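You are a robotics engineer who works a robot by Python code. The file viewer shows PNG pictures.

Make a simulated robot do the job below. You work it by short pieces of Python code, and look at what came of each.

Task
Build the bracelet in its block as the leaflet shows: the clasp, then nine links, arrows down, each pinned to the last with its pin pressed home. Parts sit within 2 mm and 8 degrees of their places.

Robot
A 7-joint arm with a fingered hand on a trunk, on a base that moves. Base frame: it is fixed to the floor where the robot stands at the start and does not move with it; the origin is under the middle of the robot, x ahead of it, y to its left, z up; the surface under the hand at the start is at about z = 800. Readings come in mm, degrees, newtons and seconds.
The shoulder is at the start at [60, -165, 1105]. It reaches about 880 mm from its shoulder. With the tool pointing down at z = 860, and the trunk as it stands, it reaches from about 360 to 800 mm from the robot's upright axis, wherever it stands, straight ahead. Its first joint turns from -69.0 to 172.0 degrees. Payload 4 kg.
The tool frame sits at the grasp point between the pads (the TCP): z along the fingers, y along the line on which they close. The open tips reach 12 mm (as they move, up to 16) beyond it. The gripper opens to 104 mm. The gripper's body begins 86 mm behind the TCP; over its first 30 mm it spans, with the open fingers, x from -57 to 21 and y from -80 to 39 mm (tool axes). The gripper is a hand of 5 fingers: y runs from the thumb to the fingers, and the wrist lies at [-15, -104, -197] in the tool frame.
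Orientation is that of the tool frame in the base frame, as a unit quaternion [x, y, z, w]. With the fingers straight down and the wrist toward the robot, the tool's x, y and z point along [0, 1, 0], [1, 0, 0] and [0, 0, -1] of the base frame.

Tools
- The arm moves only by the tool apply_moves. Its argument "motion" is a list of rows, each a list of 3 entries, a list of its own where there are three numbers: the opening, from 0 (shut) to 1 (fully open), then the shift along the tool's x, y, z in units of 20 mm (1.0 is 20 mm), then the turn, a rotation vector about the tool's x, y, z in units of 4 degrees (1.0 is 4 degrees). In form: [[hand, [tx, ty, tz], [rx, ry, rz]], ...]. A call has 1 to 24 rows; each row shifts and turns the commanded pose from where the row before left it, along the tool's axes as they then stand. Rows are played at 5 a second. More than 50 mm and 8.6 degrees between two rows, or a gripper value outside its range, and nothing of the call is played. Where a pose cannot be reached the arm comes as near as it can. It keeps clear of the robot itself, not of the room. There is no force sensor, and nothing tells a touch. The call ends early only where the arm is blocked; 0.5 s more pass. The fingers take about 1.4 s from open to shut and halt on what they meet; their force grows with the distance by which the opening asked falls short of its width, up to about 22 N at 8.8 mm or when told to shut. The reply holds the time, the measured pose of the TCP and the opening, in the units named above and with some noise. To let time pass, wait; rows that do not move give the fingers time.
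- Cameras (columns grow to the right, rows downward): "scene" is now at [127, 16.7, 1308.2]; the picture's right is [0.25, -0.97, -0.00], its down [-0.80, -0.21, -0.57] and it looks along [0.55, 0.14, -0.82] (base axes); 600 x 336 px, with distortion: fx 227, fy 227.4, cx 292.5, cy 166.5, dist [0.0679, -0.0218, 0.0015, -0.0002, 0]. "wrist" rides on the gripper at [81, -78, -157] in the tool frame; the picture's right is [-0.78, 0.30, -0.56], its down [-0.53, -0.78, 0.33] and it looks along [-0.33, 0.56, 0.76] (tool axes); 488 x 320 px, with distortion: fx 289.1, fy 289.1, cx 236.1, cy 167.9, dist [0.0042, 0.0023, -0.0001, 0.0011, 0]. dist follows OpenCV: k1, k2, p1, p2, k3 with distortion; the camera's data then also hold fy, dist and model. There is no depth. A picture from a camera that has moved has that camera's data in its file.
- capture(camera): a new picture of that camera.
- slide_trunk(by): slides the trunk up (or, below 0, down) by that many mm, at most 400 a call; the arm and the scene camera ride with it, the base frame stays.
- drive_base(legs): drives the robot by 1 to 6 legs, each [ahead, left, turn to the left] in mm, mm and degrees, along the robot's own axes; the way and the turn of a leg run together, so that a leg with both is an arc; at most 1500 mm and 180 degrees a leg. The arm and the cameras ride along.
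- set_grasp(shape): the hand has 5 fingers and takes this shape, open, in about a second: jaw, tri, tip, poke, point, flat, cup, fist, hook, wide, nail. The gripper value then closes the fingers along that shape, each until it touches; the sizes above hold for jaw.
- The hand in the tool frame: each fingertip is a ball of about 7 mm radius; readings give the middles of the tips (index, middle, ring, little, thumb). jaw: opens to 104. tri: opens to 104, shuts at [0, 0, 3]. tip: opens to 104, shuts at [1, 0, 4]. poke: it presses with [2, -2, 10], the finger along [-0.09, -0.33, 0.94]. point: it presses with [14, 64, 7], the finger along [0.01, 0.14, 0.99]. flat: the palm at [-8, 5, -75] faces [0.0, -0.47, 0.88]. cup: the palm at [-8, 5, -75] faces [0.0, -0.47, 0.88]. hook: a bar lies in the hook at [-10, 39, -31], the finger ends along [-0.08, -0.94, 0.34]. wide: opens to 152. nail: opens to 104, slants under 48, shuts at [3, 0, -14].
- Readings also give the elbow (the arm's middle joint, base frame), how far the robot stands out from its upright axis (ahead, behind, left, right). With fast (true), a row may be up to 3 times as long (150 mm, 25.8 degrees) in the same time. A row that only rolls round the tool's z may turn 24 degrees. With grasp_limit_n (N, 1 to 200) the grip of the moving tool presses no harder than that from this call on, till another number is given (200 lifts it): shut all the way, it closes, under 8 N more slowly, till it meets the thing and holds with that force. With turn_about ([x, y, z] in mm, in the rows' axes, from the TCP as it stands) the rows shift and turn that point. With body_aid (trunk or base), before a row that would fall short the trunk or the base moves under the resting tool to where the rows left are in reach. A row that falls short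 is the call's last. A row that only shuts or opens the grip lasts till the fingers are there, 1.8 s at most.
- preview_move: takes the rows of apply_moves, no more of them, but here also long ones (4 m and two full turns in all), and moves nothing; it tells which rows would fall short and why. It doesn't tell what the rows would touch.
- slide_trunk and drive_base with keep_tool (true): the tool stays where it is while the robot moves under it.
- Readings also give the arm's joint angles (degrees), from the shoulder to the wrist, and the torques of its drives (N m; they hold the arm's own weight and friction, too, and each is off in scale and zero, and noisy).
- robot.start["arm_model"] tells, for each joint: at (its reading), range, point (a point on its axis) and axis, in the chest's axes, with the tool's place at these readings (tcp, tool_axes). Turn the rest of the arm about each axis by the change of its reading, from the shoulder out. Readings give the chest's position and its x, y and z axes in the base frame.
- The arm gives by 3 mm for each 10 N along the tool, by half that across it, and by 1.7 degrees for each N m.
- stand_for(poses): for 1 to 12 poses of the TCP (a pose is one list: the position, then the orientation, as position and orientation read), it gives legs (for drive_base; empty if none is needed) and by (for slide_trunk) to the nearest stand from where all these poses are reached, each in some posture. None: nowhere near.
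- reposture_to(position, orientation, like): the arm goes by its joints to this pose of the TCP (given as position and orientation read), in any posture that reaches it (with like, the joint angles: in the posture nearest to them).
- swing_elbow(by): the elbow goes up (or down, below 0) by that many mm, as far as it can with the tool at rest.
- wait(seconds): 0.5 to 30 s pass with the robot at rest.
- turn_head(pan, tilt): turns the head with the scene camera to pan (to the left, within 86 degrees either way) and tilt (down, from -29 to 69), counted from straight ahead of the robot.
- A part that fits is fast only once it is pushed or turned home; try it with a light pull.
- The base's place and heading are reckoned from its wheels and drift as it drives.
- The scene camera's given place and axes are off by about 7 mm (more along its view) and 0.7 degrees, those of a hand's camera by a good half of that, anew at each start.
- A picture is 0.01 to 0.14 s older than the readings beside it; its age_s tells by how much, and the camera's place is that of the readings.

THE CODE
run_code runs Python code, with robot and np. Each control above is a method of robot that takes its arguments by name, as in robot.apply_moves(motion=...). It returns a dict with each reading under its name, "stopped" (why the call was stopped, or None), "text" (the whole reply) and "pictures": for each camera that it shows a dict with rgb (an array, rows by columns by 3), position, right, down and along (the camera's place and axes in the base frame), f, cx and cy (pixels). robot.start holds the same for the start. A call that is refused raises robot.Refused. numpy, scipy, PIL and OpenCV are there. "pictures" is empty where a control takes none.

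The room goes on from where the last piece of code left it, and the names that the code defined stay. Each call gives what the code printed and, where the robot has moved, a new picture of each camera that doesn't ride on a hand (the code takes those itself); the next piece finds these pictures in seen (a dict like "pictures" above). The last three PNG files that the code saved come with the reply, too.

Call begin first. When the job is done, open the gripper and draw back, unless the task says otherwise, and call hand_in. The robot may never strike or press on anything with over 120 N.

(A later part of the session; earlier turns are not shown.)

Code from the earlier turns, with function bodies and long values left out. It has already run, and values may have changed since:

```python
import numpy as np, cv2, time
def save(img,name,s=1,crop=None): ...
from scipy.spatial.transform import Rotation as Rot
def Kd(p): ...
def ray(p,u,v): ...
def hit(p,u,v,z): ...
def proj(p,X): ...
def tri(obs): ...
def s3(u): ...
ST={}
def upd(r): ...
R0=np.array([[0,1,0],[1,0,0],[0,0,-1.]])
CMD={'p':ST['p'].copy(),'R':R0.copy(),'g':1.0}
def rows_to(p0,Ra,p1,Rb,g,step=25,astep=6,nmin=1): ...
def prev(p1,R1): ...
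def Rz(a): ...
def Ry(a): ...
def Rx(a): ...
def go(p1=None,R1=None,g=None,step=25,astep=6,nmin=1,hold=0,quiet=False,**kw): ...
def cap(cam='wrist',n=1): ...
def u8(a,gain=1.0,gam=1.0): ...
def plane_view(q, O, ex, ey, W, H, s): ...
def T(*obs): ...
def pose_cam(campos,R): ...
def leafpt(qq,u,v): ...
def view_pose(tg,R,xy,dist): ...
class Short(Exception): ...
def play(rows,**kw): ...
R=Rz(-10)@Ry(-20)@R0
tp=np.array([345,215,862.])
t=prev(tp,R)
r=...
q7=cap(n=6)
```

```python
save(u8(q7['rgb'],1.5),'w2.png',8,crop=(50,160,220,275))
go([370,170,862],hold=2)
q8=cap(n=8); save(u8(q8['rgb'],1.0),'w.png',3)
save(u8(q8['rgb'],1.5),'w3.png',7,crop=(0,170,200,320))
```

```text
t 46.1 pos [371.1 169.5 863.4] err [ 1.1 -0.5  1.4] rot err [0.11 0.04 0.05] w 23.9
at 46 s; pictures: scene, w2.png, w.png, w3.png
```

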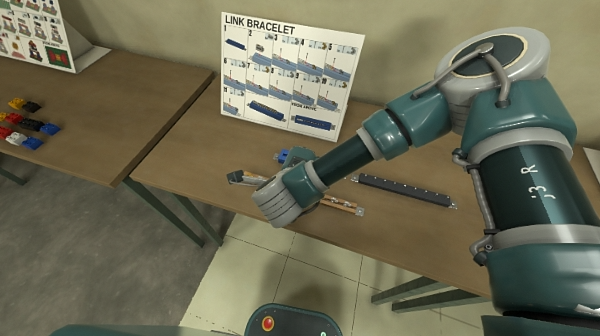

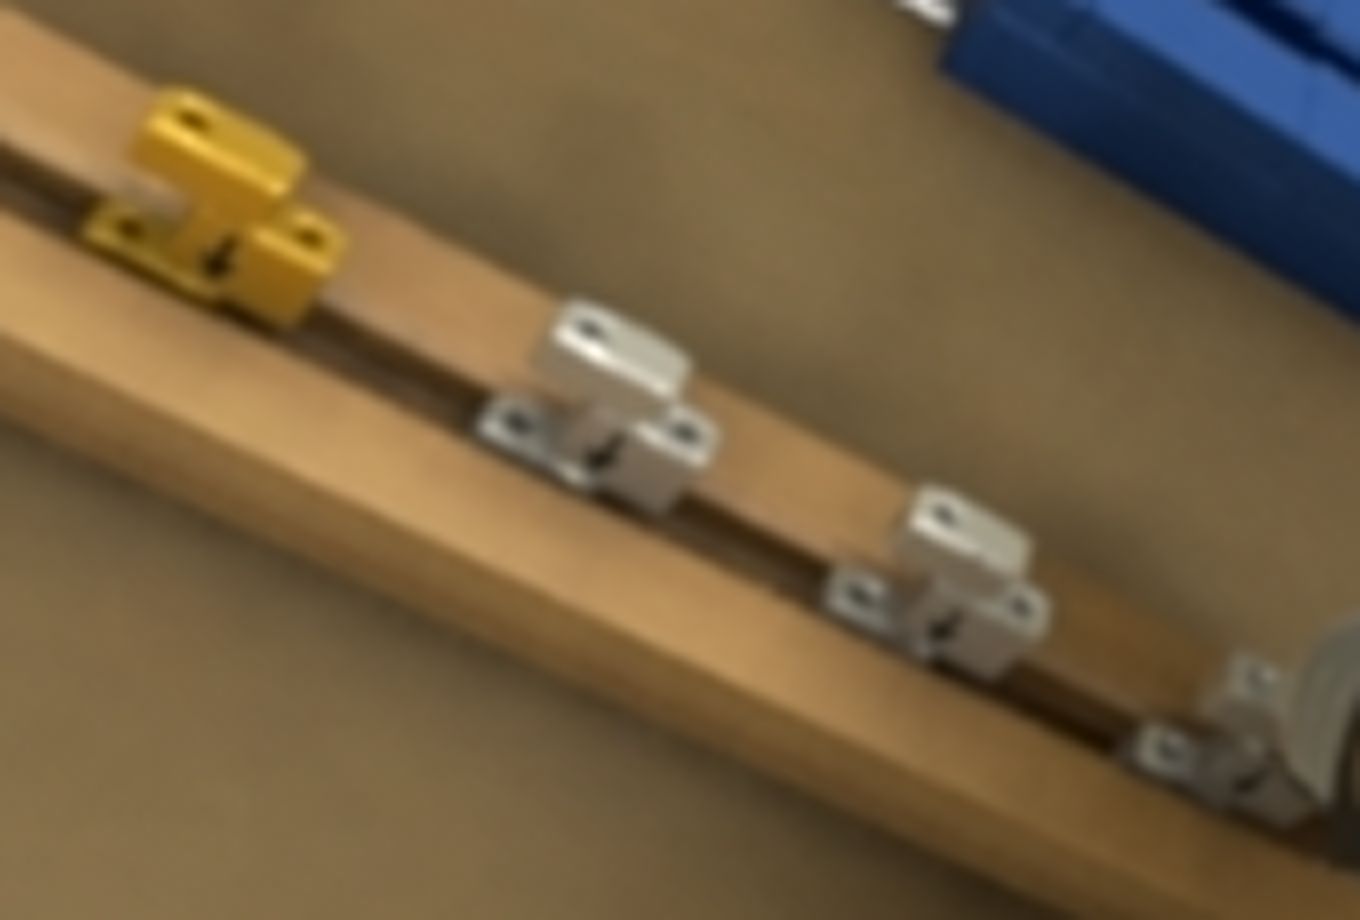

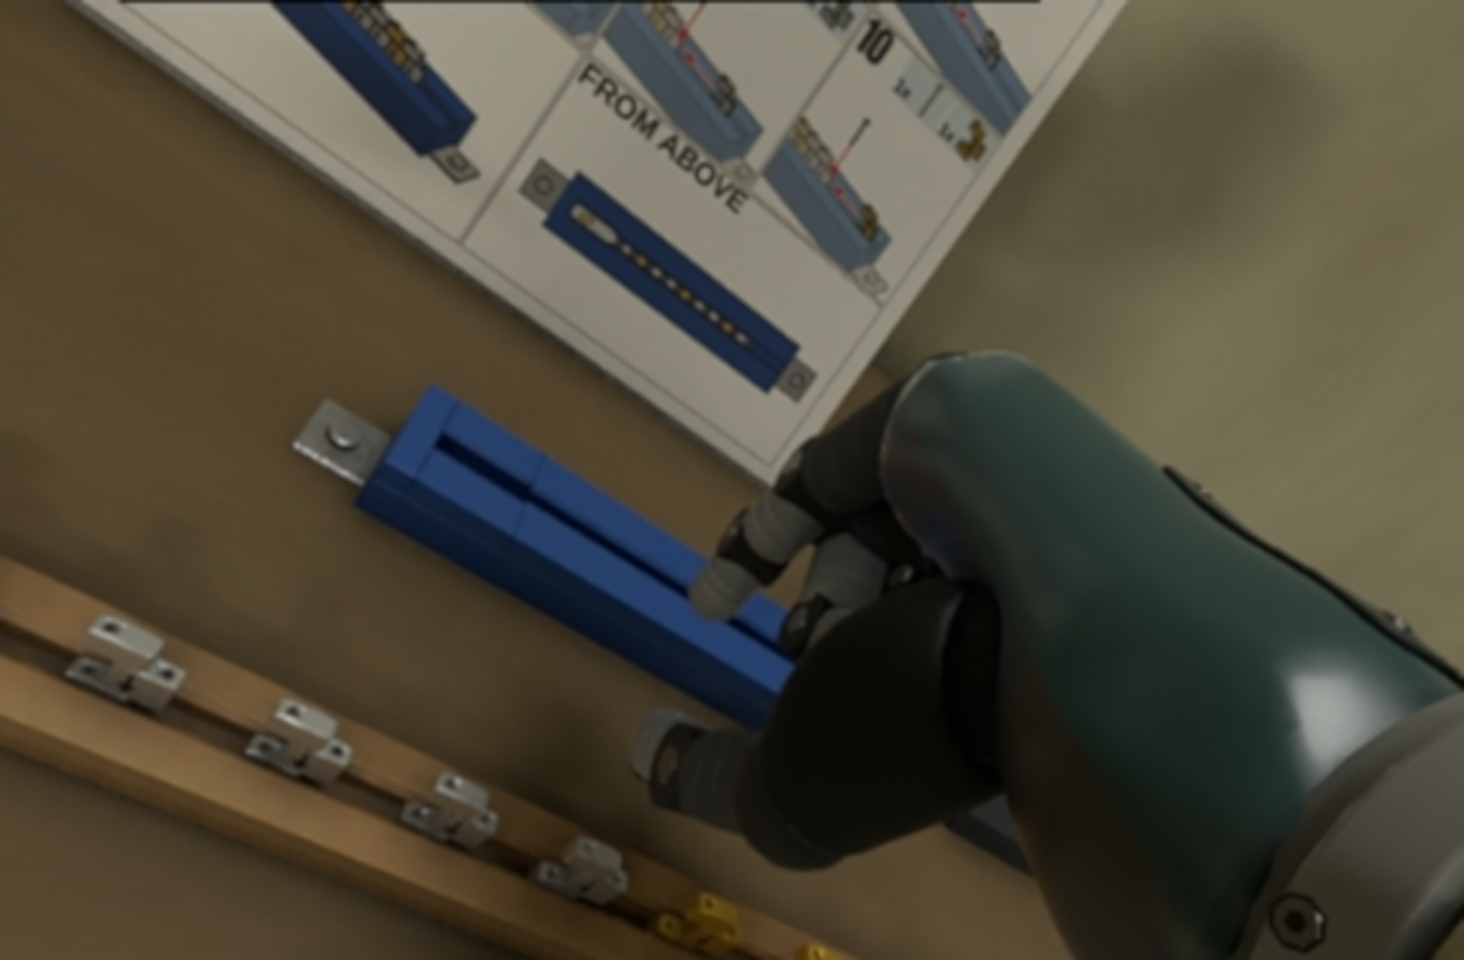

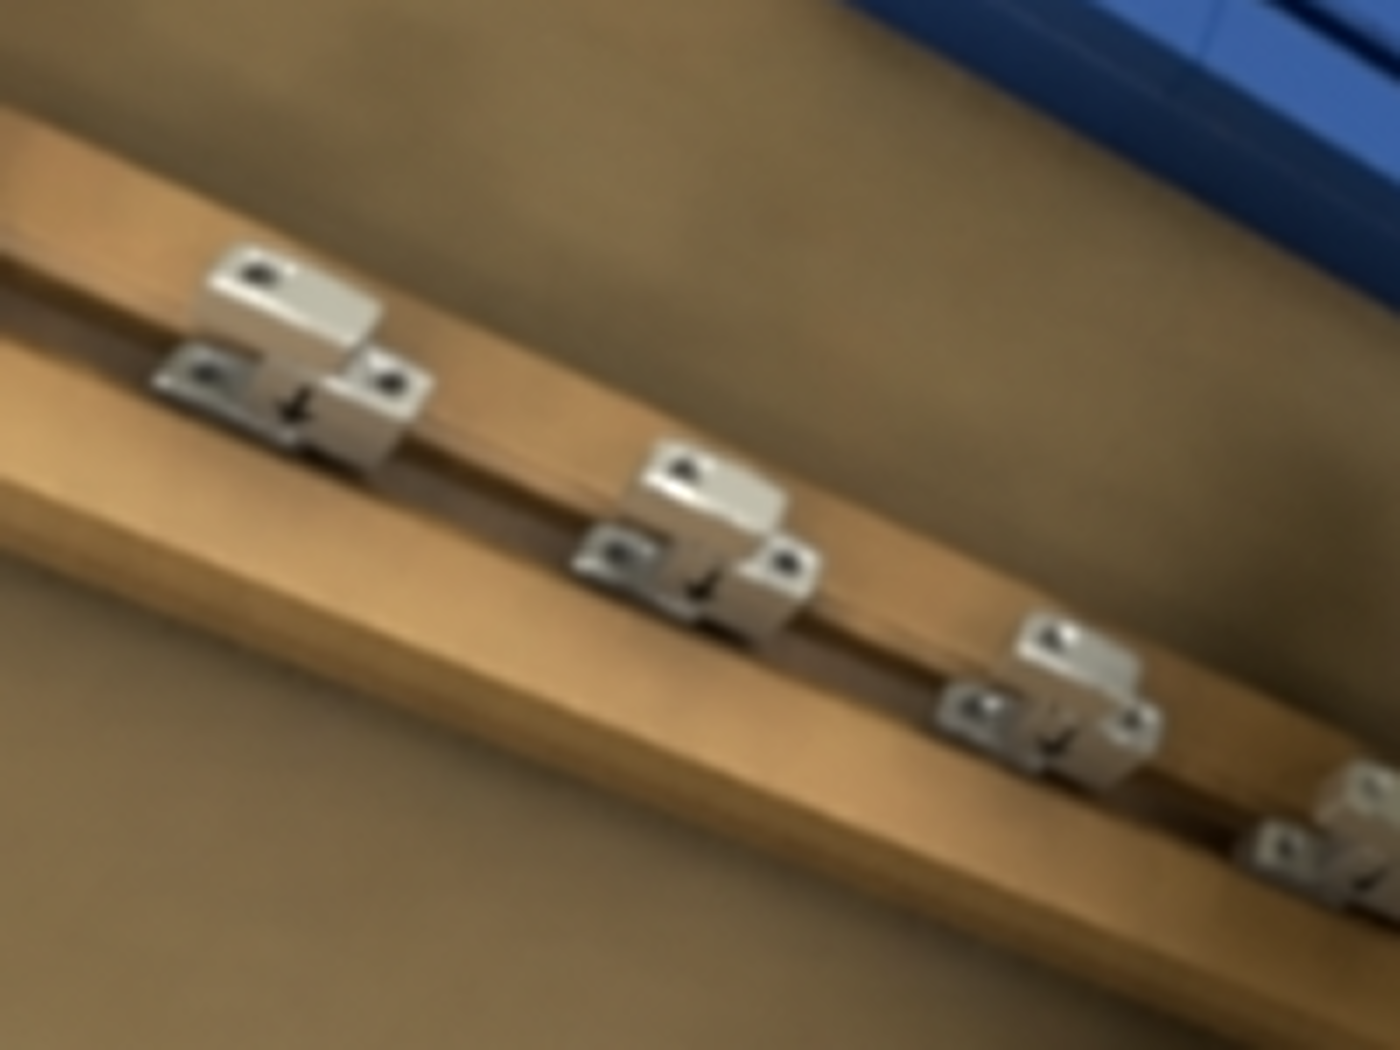

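```python
import pickle
V=[]
def settle(s=0.5):
    return upd(robot.wait(seconds=s))
def shot(n=4,keep=True,tag=''):
    settle()
    q=cap(n=n);q['quat']=ST['r']['orientation'];q['j']=ST['r']['joint angles'];q['tips']=np.array(ST['r']['fingertips']);q['tag']=tag;q['w']=ST['r']['grip_width']
    if keep: V.append(q)
    return q
def safe_go(p1,R1,**kw):
    t=prev(p1,R1)
    if 'every row' not in t:
        print('skip',p1,t[:150]);return False
    go(p1,R1,quiet=True,**kw);return True
RW=Rz(-8)@R0
plan=[([400,150,865],RW),([400,220,865],RW),([360,230,865],RW),([380,80,865],RW),([380,10,865],RW),([350,-20,865],RW),([345,60,865],RW),([345,140,865],RW),([440,170,865],RW),([470,130,865],RW),([440,80,865],RW),([430,150,920],RW)]
for pp,RR in plan:
    if safe_go(pp,RR): shot()
def sheet(qs,name,cols=3,gain=1.2,s=1):
    ims=[u8(a['rgb'],gain) if isinstance(a,dict) else a for a in qs]
    while len(ims)%cols: ims.append(np.zeros_like(ims[0]))
    save(np.vstack([np.hstack(ims[i:i+cols]) for i in range(0,len(ims),cols)]),name,s)
sheet(V,'w.png')
print(ST['r']['text'])
```

```text
t: 66.6
position: [431.3, 149.5, 920.4]
orientation: [0.756, 0.654, 0.002, -0.001]
grip_width: 23.9
shape: tip
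fingertips: [[0.4, 19.5, 4.3], [-8.6, -3.5, -46.8], [-25.1, -7.5, -55.1], [-35.9, -8.1, -62.0], [0.0, -21.2, 3.4]]
joint angles: [95.2, 21.5, -110.2, 110.3, -129.6, 78.9, -73.1]
joint torques: [19.18, 0.59, 7.84, -0.12, -0.66, 0.16, 0.26]
elbow: [291.3, -151.8, 1221.9]
trunk travel left (down, up): [-695.0, 215.0]
robot x, y, heading: [-91.4, 118.0, 0.2]
stands out: [567.0, 240.0, 240.0, 342.0]
chest position: [-86.3, 117.9, 1201.0]
chest axes: [[1.0, 0.0021, -0.0028], [-0.0021, 1.0, 0.0015], [0.0028, -0.0015, 1.0]]
head pan, tilt: [10.0, 55.1]
at 67 s; pictures: scene, w.png
```

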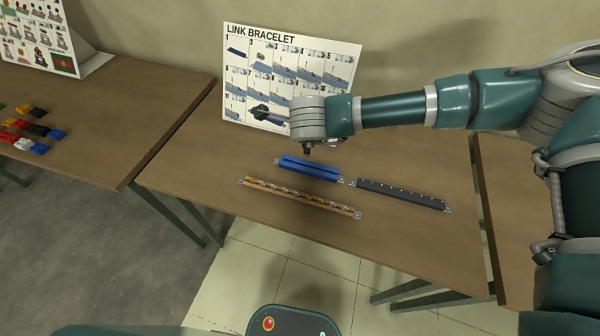

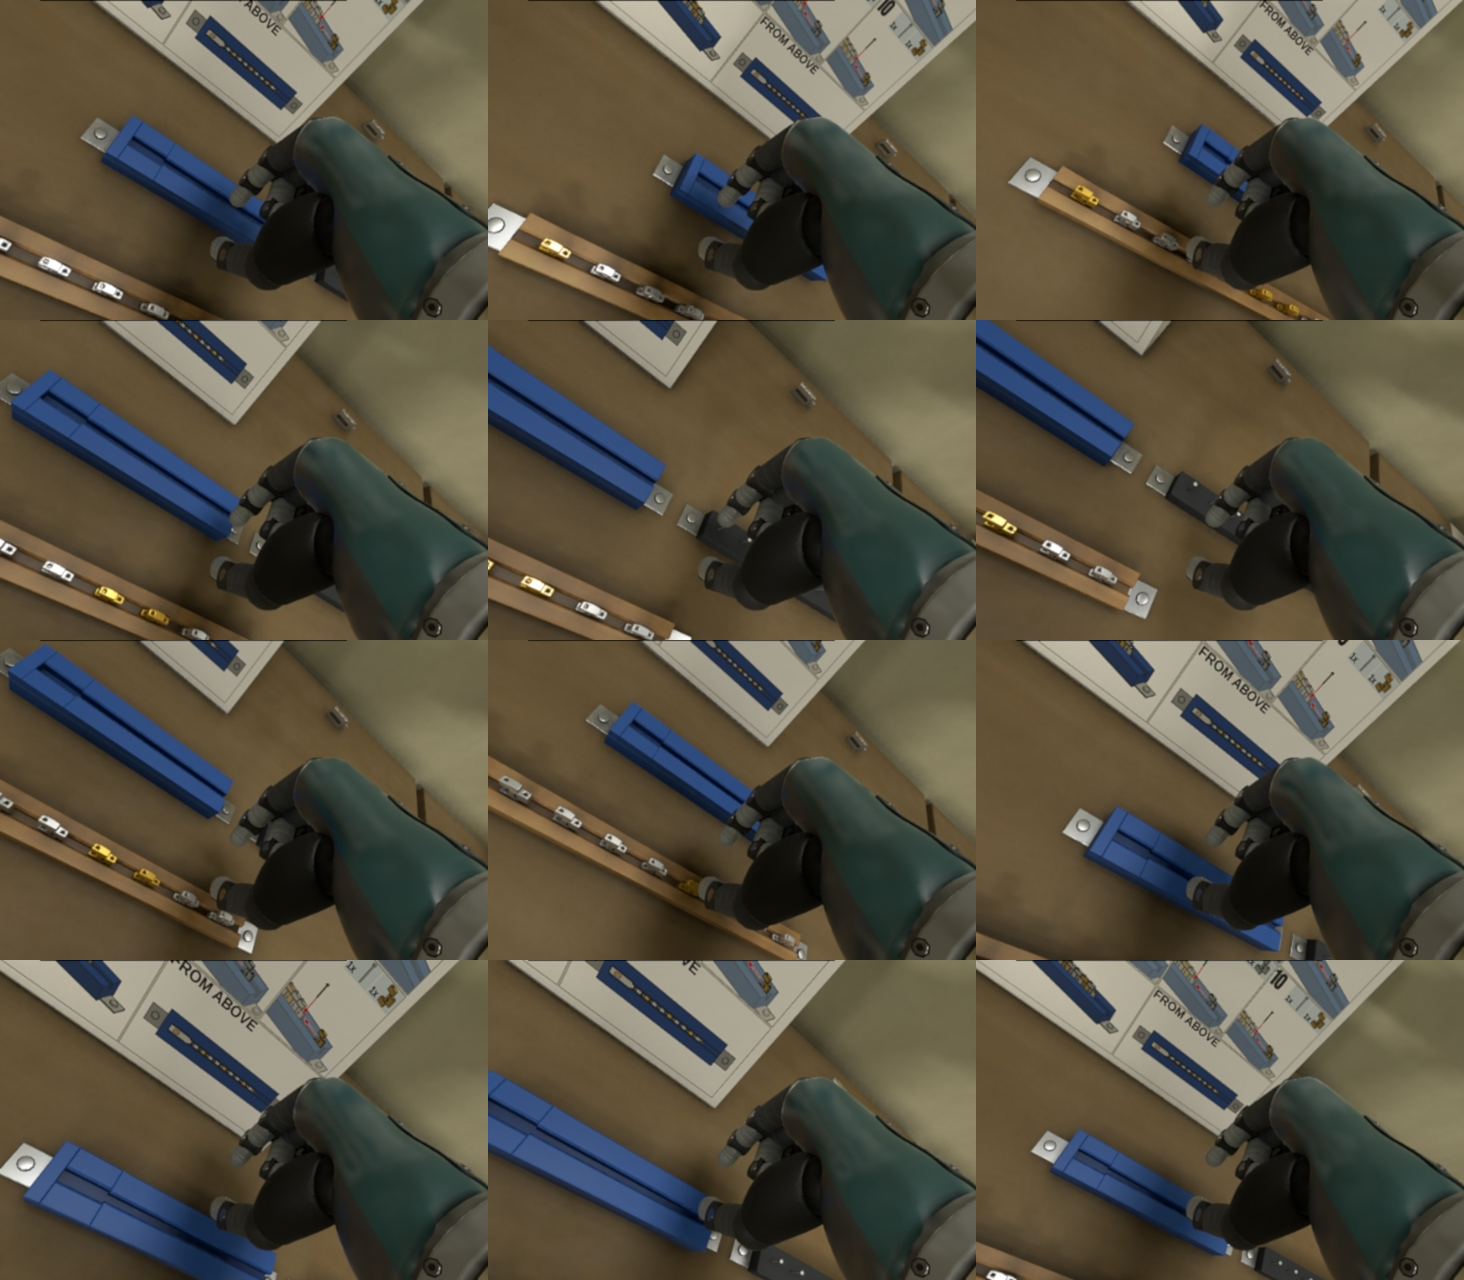

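```python
plan=[([360,150,880],Rz(-45)@R0),([370,170,870],Rz(-70)@R0),([330,120,870],Rz(-45)@R0),([380,100,870],Rz(25)@R0),([400,120,870],Rz(55)@R0),([420,60,870],Rz(55)@R0),([380,110,870],Rz(-8)@Ry(15)@R0),([360,130,870],Rz(-8)@Rx(20)@R0),([360,100,870],Rz(-8)@Ry(-18)@R0),([360,40,870],Rz(-8)@Ry(-12)@R0),([370,130,900],RW)]
n0=len(V)
for pp,RR in plan:
    if safe_go(pp,RR): shot()
sheet(V[n0:],'w.png')
print(ST['r']['text'])
Rs=[Rot.from_quat(v['quat']).as_matrix().T@np.stack([v['right'],v['down'],v['along']],1) for v in V]
CAMR=Rot.from_matrix(np.array(Rs)).mean().as_matrix();print(CAMR)
def Rcam(v):
    M=np.stack([v['right'],v['down'],v['along']],1);U,_,Vt=np.linalg.svd(M);return U@Vt
def Rtool(v): return Rcam(v)@CAMR.T
cs=np.array([Rtool(v).T@(v['position']-v['tcp']) for v in V]);print(cs.mean(0),cs.std(0));CAMP=cs.mean(0)
```

```text
t: 90.3
position: [369.1, 130.1, 899.2]
orientation: [0.755, 0.655, 0.001, 0.002]
grip_width: 23.9
shape: tip
fingertips: [[0.4, 19.5, 4.3], [-8.6, -3.5, -46.8], [-25.1, -7.5, -55.1], [-35.9, -8.1, -62.0], [0.0, -21.2, 3.4]]
joint angles: [93.6, 24.6, -112.7, 122.5, -134.5, 84.4, -64.9]
joint torques: [17.64, 0.54, 7.1, 0.57, -0.69, 0.23, 0.26]
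elbow: [287.6, -168.9, 1208.5]
trunk travel left (down, up): [-690.0, 220.0]
robot x, y, heading: [-91.4, 118.0, 0.2]
stands out: [506.0, 240.0, 240.0, 362.0]
chest position: [-86.9, 118.3, 1195.9]
chest axes: [[1.0, 0.0021, -0.0026], [-0.0021, 1.0, 0.0016], [0.0026, -0.0016, 1.0]]
head pan, tilt: [10.0, 55.1]
[[-0.77597599 -0.53447379 -0.33496123]
 [ 0.29525102 -0.77704838  0.55589805]
 [-0.55739402  0.3324659   0.76077482]]
[  81.24891685  -77.62571888 -157.42828481] [0.86840117 0.80872913 0.85261635]
at 90 s; pictures: scene, w.png
```

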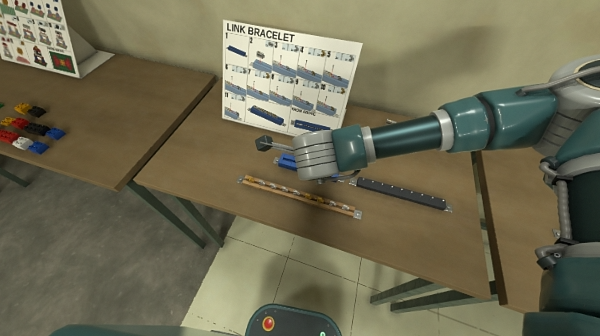

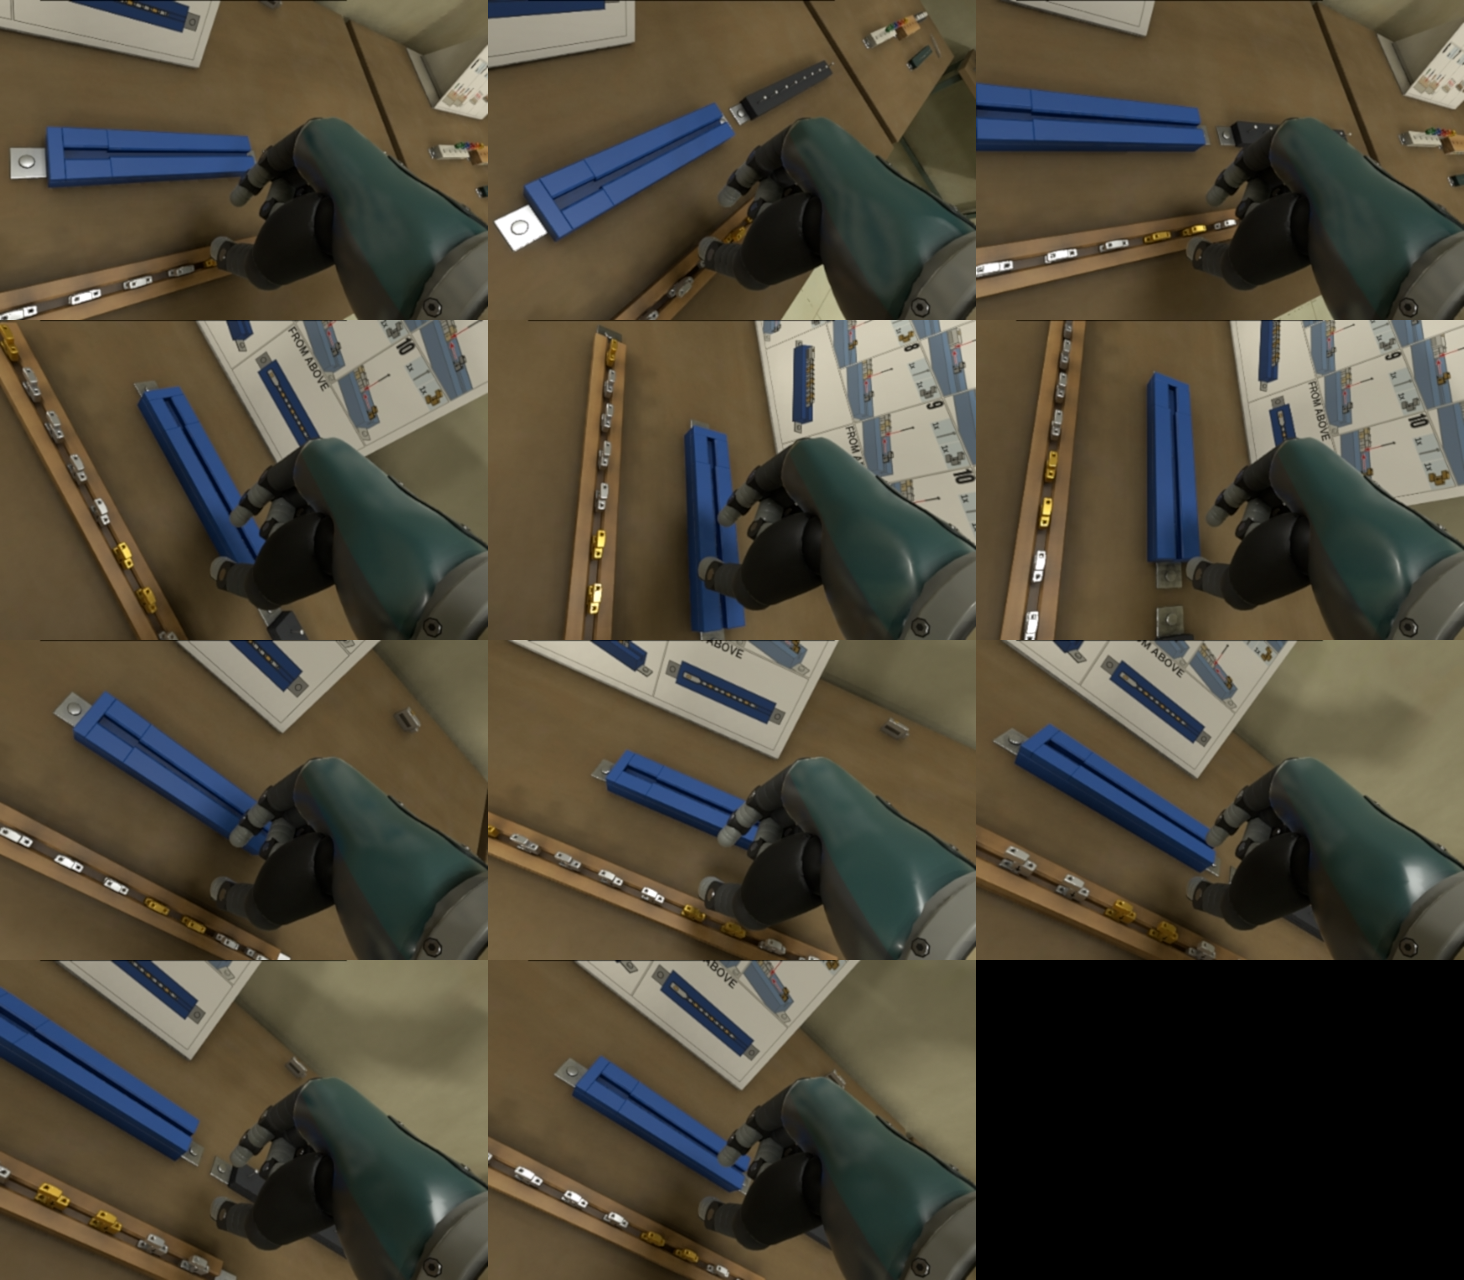

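```python
def cpx(u,v,crop,s): return crop[0]+(u+0.5)/s-0.5,crop[1]+(v+0.5)/s-0.5
for a,b in [((590,329),(258,274)),((687,433),(390,383)),((517,423),(207,373)),((943,514),(684,470)),((1020,607),(787,562)),((1252,677),(1053,637))]:
    print(tri([(q7,*cpx(*a,(50,160),8)),(q8,*cpx(*b,(0,170),7))]))
ims=[u8(plane_view(V[i],[345,175,826],[0,-1,0],[-1,0,0],360,90,4),1.0) for i in (1,0,3,4)]
save(np.vstack(ims),'w.png')
```

```text
(array([366.64920574, 273.44104232, 814.94892987]), [0.72, 0.92])
(array([364.34736238, 260.97990949, 808.93216281]), [0.59, 0.76])
(array([366.13633684, 273.38492648, 799.06481203]), [0.65, 0.83])
(array([360.94891727, 237.62842965, 815.3278538 ]), [0.66, 0.85])
(array([358.91584739, 225.27491742, 808.80511574]), [0.4, 0.52])
(array([356.81826785, 201.03262682, 813.48817186]), [0.64, 0.81])
at 90 s; pictures: w.png
```

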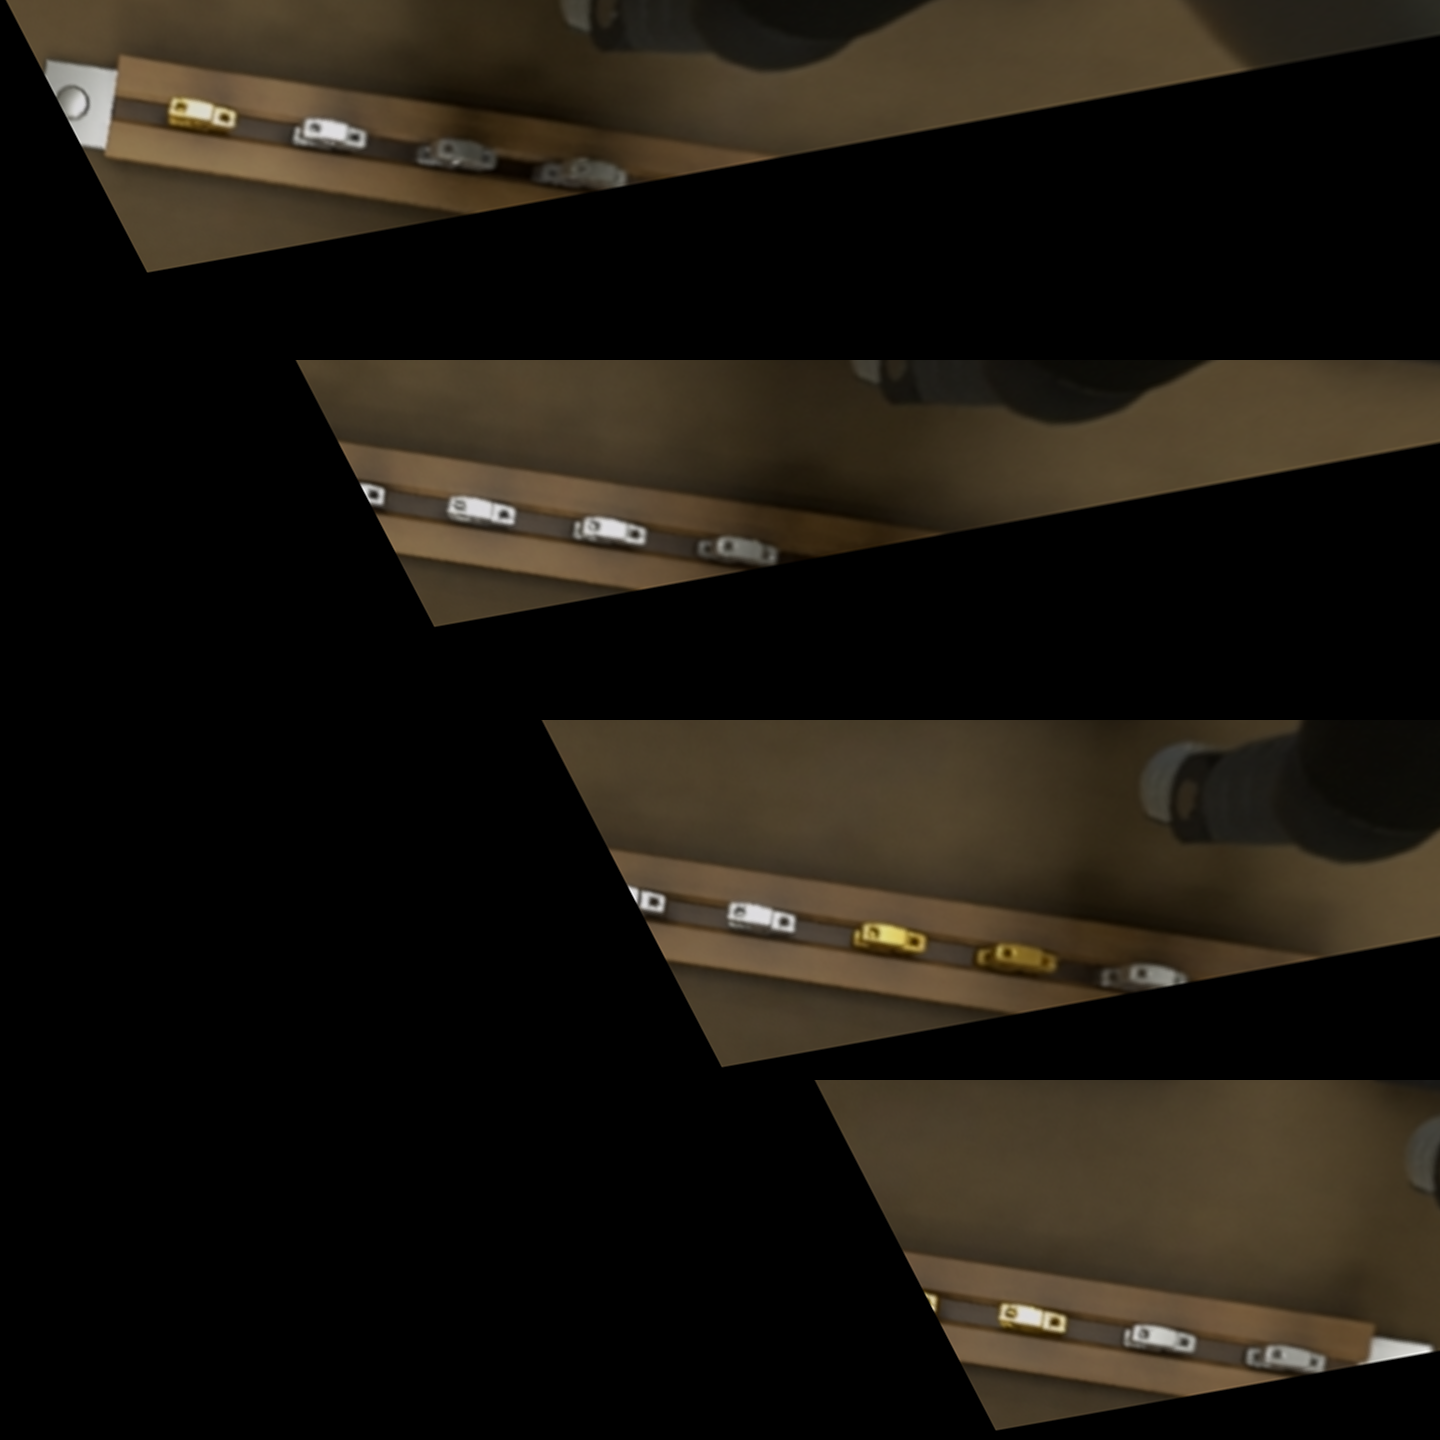

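```python
from scipy.optimize import least_squares
from scipy import ndimage as ndi
def corr(v,he):
    # he: 6-vector, camera-frame rotation (deg) and translation
    Rc=Rcam(v);R2=Rc@Rot.from_rotvec(np.radians(he[:3])).as_matrix()
    o=dict(v);o['position']=v['position']+Rc@he[3:6];o['right'],o['down'],o['along']=R2.T
    return o
def blob(v,uv,rad=3.0,sig=1.2,sign=1):
    g=v['rgb'].astype(np.float32)[...,:2].mean(2)
    u0,v0=int(round(uv[0])),int(round(uv[1]))
    if u0<6 or v0<6 or u0>481 or v0>313: return None
    gp=np.pad(g,12,mode='edge')[v0:v0+25,u0:u0+25]
    L=sign*ndi.gaussian_laplace(gp,sig)*sig*sig
    Lz=cv2.resize(L,None,fx=10,fy=10,interpolation=cv2.INTER_LANCZOS4)
    yy,xx=np.mgrid[:250,:250];X=(xx+.5)/10-.5-12+u0;Y=(yy+.5)/10-.5-12+v0
    m=(X-uv[0])**2+(Y-uv[1])**2<rad*rad
    k=np.argmax(np.where(m,Lz,-1e9));x,y=X.flat[k],Y.flat[k]
    if np.hypot(x-uv[0],y-uv[1])>rad-0.2: return None
    return x,y,Lz.flat[k]/(gp[8:17,8:17].mean()+10)
hm=np.zeros((320,488),np.uint8)
cv2.fillPoly(hm,[np.array([[226,190],[260,142],[310,112],[345,114],[488,215],[488,320],[330,320],[325,275],[265,295],[205,262],[205,232],[250,235],[255,215],[230,212]])],1)
dl=np.array([-5.6,-35.7,0]);dl=dl/np.linalg.norm(dl)*36
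PT={}
for k in range(9):
    PT[('top',k)]=np.array([366.4,273.4,815])+dl*(k-1);PT[('tng',k)]=np.array([364.4,261,809])+dl*(k-1)
VV=V+[q7,q8]
def collect(he,rad,keys):
    O=[]
    for i,v in enumerate(VV):
        c=corr(v,he)
        for k in keys:
            if (PT[k]-c['position'])@c['along']<20: continue
            uv=proj(c,PT[k])[0]
            if not(6<uv[0]<481 and 6<uv[1]<313) or hm[int(uv[1]),int(uv[0])]: continue
            b=blob(v,uv,rad)
            if b and b[2]>0.08: O.append((i,k,b[0],b[1],b[2]))
    return O
def BA(O,he,keys,fix=False):
    idx={k:j for j,k in enumerate(keys)}
    byv={}
    for o in O: byv.setdefault(o[0],[]).append(o)
    def res(x):
        out=[]
        for i,os in byv.items():
            c=corr(VV[i],x[:6]);X=np.array([x[6+3*idx[o[1]]:9+3*idx[o[1]]] for o in os])
            out.append((proj(c,X)-np.array([o[2:4] for o in os])).ravel())
        out.append((x[:6]-he)*(1e3 if fix else 0.01))
        out.append((x[6:]-x0[6:])*0.001)
        return np.concatenate(out)
    x0=np.concatenate([he]+[PT[k] for k in keys])
    s=least_squares(res,x0,loss='soft_l1',f_scale=0.3)
    for k,j in idx.items(): PT[k]=s.x[6+3*j:9+3*j]
    r=res(s.x)[:2*len(O)].reshape(-1,2)
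    return s.x[:6],r,byv
he=np.zeros(6);keys=list(PT)
for rad in (4.5,3.5,2.5,1.8):
    O=collect(he,rad,keys);he,r_,byv=BA(O,he,keys);print(len(O),he.round(2),np.median(np.linalg.norm(r_,axis=1)))
j=0
for i,os in byv.items():
    print(i,len(os),r_[j:j+len(os)].mean(0).round(2),r_[j:j+len(os)].std(0).round(2));j+=len(os)
for k in keys: print(k,PT[k].round(2))
```

```text
46 [-0.39 -0.14 -0.14  2.56 -4.17 -5.13] 0.7583340958623243
65 [-0.66  0.24 -0.42  3.78 -5.56 -6.28] 0.937621861948294
75 [-0.73  0.46 -0.4   2.75 -5.25 -6.12] 0.8641837533880713
60 [-0.73  0.58 -0.35  2.32 -5.12 -6.33] 0.5635491536452666
0 2 [0.08 0.25] [0.23 0.24]
1 2 [ 0.01 -0.51] [0.03 0.65]
2 7 [ 0.56 -0.27] [0.3  0.28]
3 2 [ 0.92 -0.04] [0.27 0.08]
5 3 [ 0.11 -0.16] [0.1  0.66]
6 4 [-0.14  0.55] [0.78 0.64]
7 2 [-0.43  1.25] [0.01 0.13]
11 1 [-0.38 -0.57] [0. 0.]
15 3 [ 0.11 -0.09] [0.48 0.09]
16 1 [-0.59  0.18] [0. 0.]
17 1 [ 0.51 -0.17] [0. 0.]
18 5 [-0.2   0.01] [0.54 0.4 ]
19 3 [-0.28 -0.48] [0.74 0.49]
20 2 [-0.37 -0.45] [0.52 0.55]
21 5 [-0.14 -0.1 ] [0.37 0.17]
22 3 [-0.31  0.45] [0.35 0.07]
23 7 [-0.1  0.2] [0.36 0.35]
24 7 [-0.12 -0.03] [0.19 0.14]
('top', 0) [374.03 308.98 816.66]
('tng', 0) [372.1  296.43 809.58]
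('top', 1) [361.99 273.72 824.28]
('tng', 1) [360.8  261.15 816.65]
('top', 2) [357.08 236.75 820.63]
('tng', 2) [354.68 226.04 817.58]
('top', 3) [351.48 200.83 824.12]
('tng', 3) [352.88 186.97 810.18]
('top', 4) [346.18 165.69 822.27]
('tng', 4) [347.93 155.94 806.39]
('top', 5) [340.61 130.28 822.86]
('tng', 5) [340.19 113.9  812.37]
('top', 6) [335.8   96.98 820.74]
('tng', 6) [331.14  89.   822.28]
('top', 7) [330.02  62.08 826.44]
('tng', 7) [327.17  56.16 826.82]
('top', 8) [328.83  21.5  817.18]
('tng', 8) [326.52  10.   810.62]
at 90 s; pictures: none, as the robot has not moved
```

```python
def tile(v,O,W,H,s,gain=1.0,label='',marks=(),ex=(0,-1,0),ey=(-1,0,0),auto=False):
    a=plane_view(v,O,ex,ey,W,H,s)
    if auto: gain=235/max(np.percentile(a,99.5),30)
    im=np.ascontiguousarray(u8(a,gain))
    for M in marks:
        M=np.array(M,float);nrm=np.cross(ex,ey);r=M-v['position'];X=v['position']+r*((np.array(O)-v['position'])@nrm)/(r@nrm)
        c=((X-O)@ex*s+W*s/2,(X-O)@ey*s+H*s/2)
        cv2.circle(im,(int(round(c[0]*16)),int(round(c[1]*16))),2*16,(255,0,0),-1,cv2.LINE_AA,4)
    cv2.putText(im,str(label),(3,15),0,0.5,(0,255,255),1)
    return im
O4=np.array([366.4,273.4,815])+dl*3
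ims=[tile(v,O4,60,40,5,label=i,marks=[O4],auto=True) for i,v in enumerate(VV)]
sheet(ims,'w.png',cols=5)
```

```text
at 90 s; pictures: w.png
```

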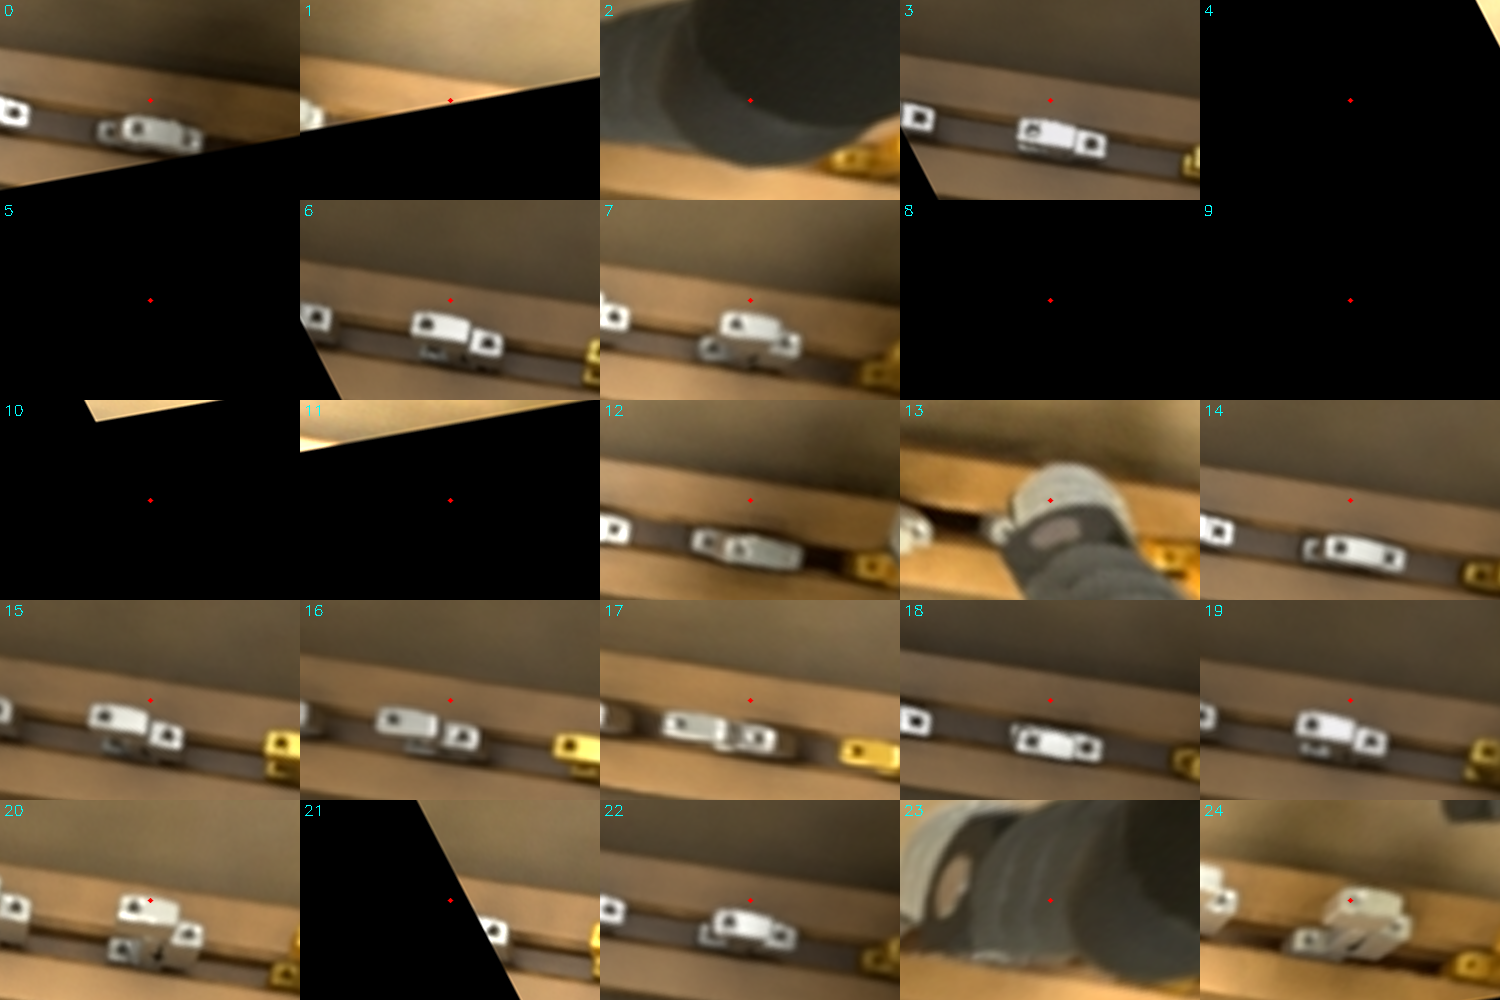

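```python
def tile2uv(i,x,y):
    x=x-(i%5)*300;y=y-(i//5)*200
    X=O4+np.array([0,-1,0])*(x-150)/5+np.array([-1,0,0])*(y-100)/5
    return proj(VV[i],X)[0]
top={0:(137,130),3:(1032,131),6:(427,324),7:(736,324),12:(738,549),14:(1340,548),15:(104,716),16:(393,720),17:(680,724),18:(1030,741),19:(1312,724),20:(134,907),22:(728,921),24:(1351,900)}
tng={0:(190,140),3:(1091,144),6:(487,343),7:(787,343),14:(1389,558),15:(167,736),16:(463,737),17:(760,739),18:(1087,748),19:(1371,741),20:(188,935),21:(493,931),22:(781,936),24:(1400,926)}
O=[(i,('top',4),*tile2uv(i,*xy),1) for i,xy in top.items()]+[(i,('tng',4),*tile2uv(i,*xy),1) for i,xy in tng.items()]
O.sort(key=lambda o:o[0])
he,r_,byv=BA(O,np.zeros(6),[('top',4),('tng',4)]);print(he.round(2),r_.std(),PT[('top',4)],PT[('tng',4)])
for k in range(9):
    PT[('top',k)]=PT[('top',4)]+dl*(k-4);PT[('tng',k)]=PT[('tng',4)]+dl*(k-4)
for rad in (3,2.5,1.8):
    O=collect(he,rad,keys);he,r_,byv=BA(O,he,keys);print(len(O),he.round(2),np.median(np.linalg.norm(r_,axis=1)))
j=0
for i,os in byv.items():
    print(i,len(os),r_[j:j+len(os)].mean(0).round(2),r_[j:j+len(os)].std(0).round(2));j+=len(os)
for k in keys: print(k,PT[k].round(2))
```

```text
[-0.72  1.65 -0.39 -6.4  -3.88 -9.86] 0.8660849392847436 [339.77966582 175.11074178 826.14037619] [337.7265     162.86803286 820.98950902]
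128 [-0.94  1.47 -0.42 -5.76 -4.89 -9.56] 0.8347188992548219
134 [-0.9   1.46 -0.32 -5.87 -4.55 -9.18] 0.8547496511513091
111 [-0.84  1.47 -0.23 -5.94 -4.21 -9.69] 0.6464414941659172
0 5 [-0.18 -0.17] [0.46 0.24]
1 2 [0.19 0.2 ] [0.08 0.01]
2 7 [0.06 0.14] [0.58 0.52]
3 7 [-0.49  0.1 ] [0.58 0.31]
4 1 [-0.17 -0.3 ] [0. 0.]
6 6 [0.   0.72] [0.43 0.3 ]
7 7 [-0.14 -0.38] [0.26 0.44]
12 4 [ 0.51 -0.64] [0.21 0.65]
13 2 [ 0.18 -0.5 ] [0.09 0.37]
14 7 [ 0.16 -0.3 ] [0.39 0.21]
15 2 [0.31 0.7 ] [0.41 0.41]
16 10 [ 0.23 -0.1 ] [0.27 0.4 ]
17 9 [-0.02  0.17] [0.48 0.35]
18 8 [-1.09 -0.04] [0.23 0.18]
19 9 [ 0.19 -0.21] [0.41 0.13]
20 8 [ 0.95 -0.01] [0.45 0.39]
22 7 [-0.27  1.26] [0.27 0.21]
23 3 [ 0.67 -0.04] [0.85 0.17]
24 7 [-0.7   0.31] [0.49 0.26]
('top', 0) [362.2  317.87 819.96]
('tng', 0) [361.89 305.79 819.29]
('top', 1) [356.36 283.38 824.89]
('tng', 1) [354.29 270.35 822.71]
('top', 2) [350.75 245.39 827.26]
('tng', 2) [349.08 234.03 823.06]
('top', 3) [345.56 209.6  825.19]
('tng', 3) [343.48 198.23 819.59]
('top', 4) [339.96 175.26 825.94]
('tng', 4) [337.89 163.4  819.97]
('top', 5) [334.13 140.71 826.68]
('tng', 5) [332.17 128.97 820.2 ]
('top', 6) [328.42 106.08 826.51]
('tng', 6) [326.35  92.1  817.97]
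('top', 7) [322.85  70.51 825.87]
('tng', 7) [319.8   57.36 824.79]
('top', 8) [317.46  32.85 826.14]
('tng', 8) [313.24  20.55 824.05]
at 90 s; pictures: none, as the robot has not moved
```

```python
go([420,170,870],RW)
TS=[shot(keep=False)]
for d in [(0.3,0,0)]*4+[(-0.3,0,0)]*4+[(0,0.3,0)]*4+[(0,-0.3,0)]*4+[(0,0,-0.3)]*3+[(0,0,0)]*2+[(3,0,0),(-3,0,0)]:
    go(CMD['p']+d,quiet=True); TS.append(shot(keep=False))
Ob=np.array([445,235,820.])
def pv(v,ref):
    o=dict(ref);o['rgb']=v['rgb'];return plane_view(o,Ob,(0,-1,0),(-1,0,0),70,60,4)
ref=pv(TS[0],TS[0]);save(u8(ref,1.5),'w.png',2)
for v in TS:
    a=pv(v,TS[0]);Wm=np.eye(2,3,dtype=np.float32)
    cc,Wm=cv2.findTransformECC(ref[...,2].copy(),a[...,2].copy(),Wm,cv2.MOTION_TRANSLATION,(3,100,1e-6),None,1)
    sh=np.array([Wm[1,2],Wm[0,2]])/4
    uv=proj(v,Ob)[0];pr=-(hit(TS[0],*uv,Ob[2])-Ob)[:2]
    print((v['cmdp']-TS[0]['cmdp']).round(1),'tcp',(v['tcp']-TS[0]['tcp']).round(1),'cam',(v['position']-TS[0]['position']).round(2),'rot',np.degrees(Rot.from_matrix(Rcam(v)@Rcam(TS[0]).T).as_rotvec()).round(2),'pred',pr.round(2),'img',sh.round(2))
```

```text
t 91.4 pos [418.8 169.6 869. ] err [-1.2 -0.4 -1. ] rot err [-0.17 -0.15 -0.11] w 23.9
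[0. 0. 0.] tcp [0. 0. 0.] cam [0. 0. 0.] rot [0. 0. 0.] pred [0.   0.01] img [-0. -0.]
[0.3 0.  0. ] tcp [1.2 0.  0.5] cam [0.4 0.1 1.7] rot [-0.1  -0.04  0.01] pred [ 1.34 -0.44] img [1.04 0.03]
[0.6 0.  0. ] tcp [0.2 0.2 0.2] cam [1.2 0.8 1.1] rot [-0.06  0.01 -0.01] pred [1.63 0.42] img [1.51 0.25]
[0.9 0.  0. ] tcp [ 1.2 -0.4  0.6] cam [1.3 0.6 0.6] rot [ 0.08 -0.01 -0.01] pred [1.56 0.81] img [1.63 0.15]
[1.2 0.  0. ] tcp [ 2.4 -0.2  2.1] cam [2.6 1.4 1.6] rot [0.08 0.02 0.04] pred [3.2  1.58] img [2.69 0.16]
[0.9 0.  0. ] tcp [1.  1.1 2. ] cam [0.8 1.7 2.8] rot [-0.    0.01  0.15] pred [2.03 1.58] img [1.72 0.79]
[0.6 0.  0. ] tcp [1.7 1.7 0.2] cam [1.7 3.2 2.1] rot [0.02 0.01 0.  ] pred [2.59 2.99] img [1.85 1.74]
[0.3 0.  0. ] tcp [1.7 1.7 0.2] cam [1.7 3.2 2.2] rot [ 0.02 -0.   -0.  ] pred [2.65 2.98] img [1.92 1.71]
[0. 0. 0.] tcp [2.3 0.5 0.4] cam [1.6 2.2 0.8] rot [-0.05 -0.02 -0.03] pred [2.05 1.87] img [1.75 0.74]
[0.  0.3 0. ] tcp [0.3 1.6 1.2] cam [0.6 2.3 2.1] rot [-0.04 -0.04 -0.02] pred [1.71 1.83] img [1.2  1.67]
[0.  0.6 0. ] tcp [0.5 1.6 2.2] cam [1.  2.2 1. ] rot [-0.06 -0.05  0.08] pred [1.69 1.96] img [1.33 1.55]
[0.  0.9 0. ] tcp [0.9 0.  2.4] cam [1.  2.  2.8] rot [ 0.03 -0.03  0.03] pred [2.35 1.77] img [1.37 1.46]
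[0.  1.2 0. ] tcp [1.8 1.5 2.6] cam [1.8 2.3 2.4] rot [ 0.01 -0.02  0.03] pred [2.93 2.06] img [2.28 1.45]
[0.  0.9 0. ] tcp [1.6 1.5 2.5] cam [1.7 2.4 2.3] rot [ 0.   -0.    0.03] pred [2.71 2.17] img [2.04 1.44]
[0.  0.6 0. ] tcp [-0.3  0.4  1.5] cam [1.5 2.3 1.9] rot [ 0.   -0.    0.03] pred [2.34 2.11] img [1.69 1.42]
[0.  0.3 0. ] tcp [1.9 1.3 1.5] cam [1.6 2.3 1. ] rot [-0.   -0.11  0.12] pred [2.57 2.33] img [2.19 1.6 ]
[0. 0. 0.] tcp [2.7 1.1 0.4] cam [1.5 1.9 1.6] rot [0.01 0.01 0.07] pred [2.18 1.86] img [1.98 0.7 ]
[ 0.   0.  -0.3] tcp [2.7 1.1 0.5] cam [1.5 1.9 1.6] rot [0.01 0.01 0.07] pred [2.2  1.87] img [2.   0.72]
[ 0.   0.  -0.6] tcp [ 1.  -0.1  1.4] cam [0.6 2.7 0.6] rot [ 0.01 -0.03  0.07] pred [1.02 2.78] img [1.48 1.63]
[ 0.   0.  -0.9] tcp [ 1.2  0.2 -0.1] cam [1.7 1.6 0.6] rot [-0.07 -0.05  0.06] pred [2.21 1.37] img [1.3  0.66]
[ 0.   0.  -0.9] tcp [ 1.2  0.3 -0.1] cam [1.7 1.6 0.6] rot [-0.07 -0.05  0.06] pred [2.24 1.38] img [1.31 0.7 ]
[ 0.   0.  -0.9] tcp [ 1.2  0.3 -0.1] cam [1.7 1.6 0.6] rot [-0.07 -0.05  0.06] pred [2.24 1.38] img [1.32 0.71]
[ 3.   0.  -0.9] tcp [ 4.1 -0.4  0.7] cam [5.3 0.1 1.2] rot [-0.01  0.05 -0.01] pred [ 5.62 -0.06] img [4.34 0.19]
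[ 0.   0.  -0.9] tcp [ 1.   0.5 -0.5] cam [ 1.5  1.  -0.3] rot [-0.08 -0.01  0.01] pred [1.45 0.76] img [1.46 0.67]
at 114 s; pictures: scene, w.png
```

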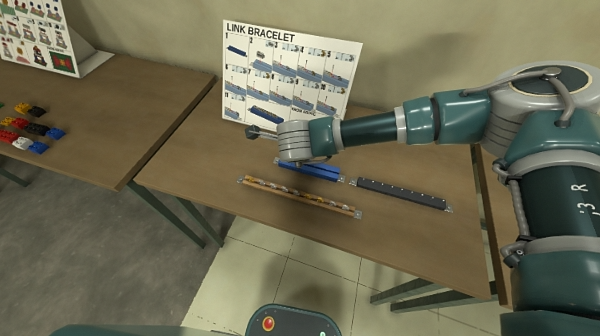

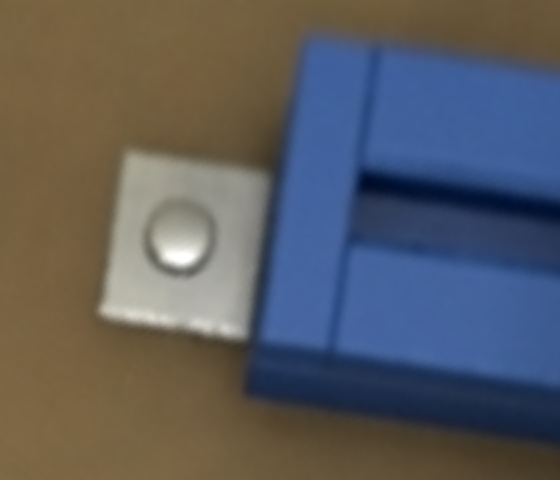

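```python
hez=he*0.5
ims=[tile(corr(VV[i],hez),[440,155,826],240,70,6,label=i,gain=1.5) for i in (3,12,10)]
sheet(ims,'w.png',cols=1)
```

```text
at 114 s; pictures: w.png
```

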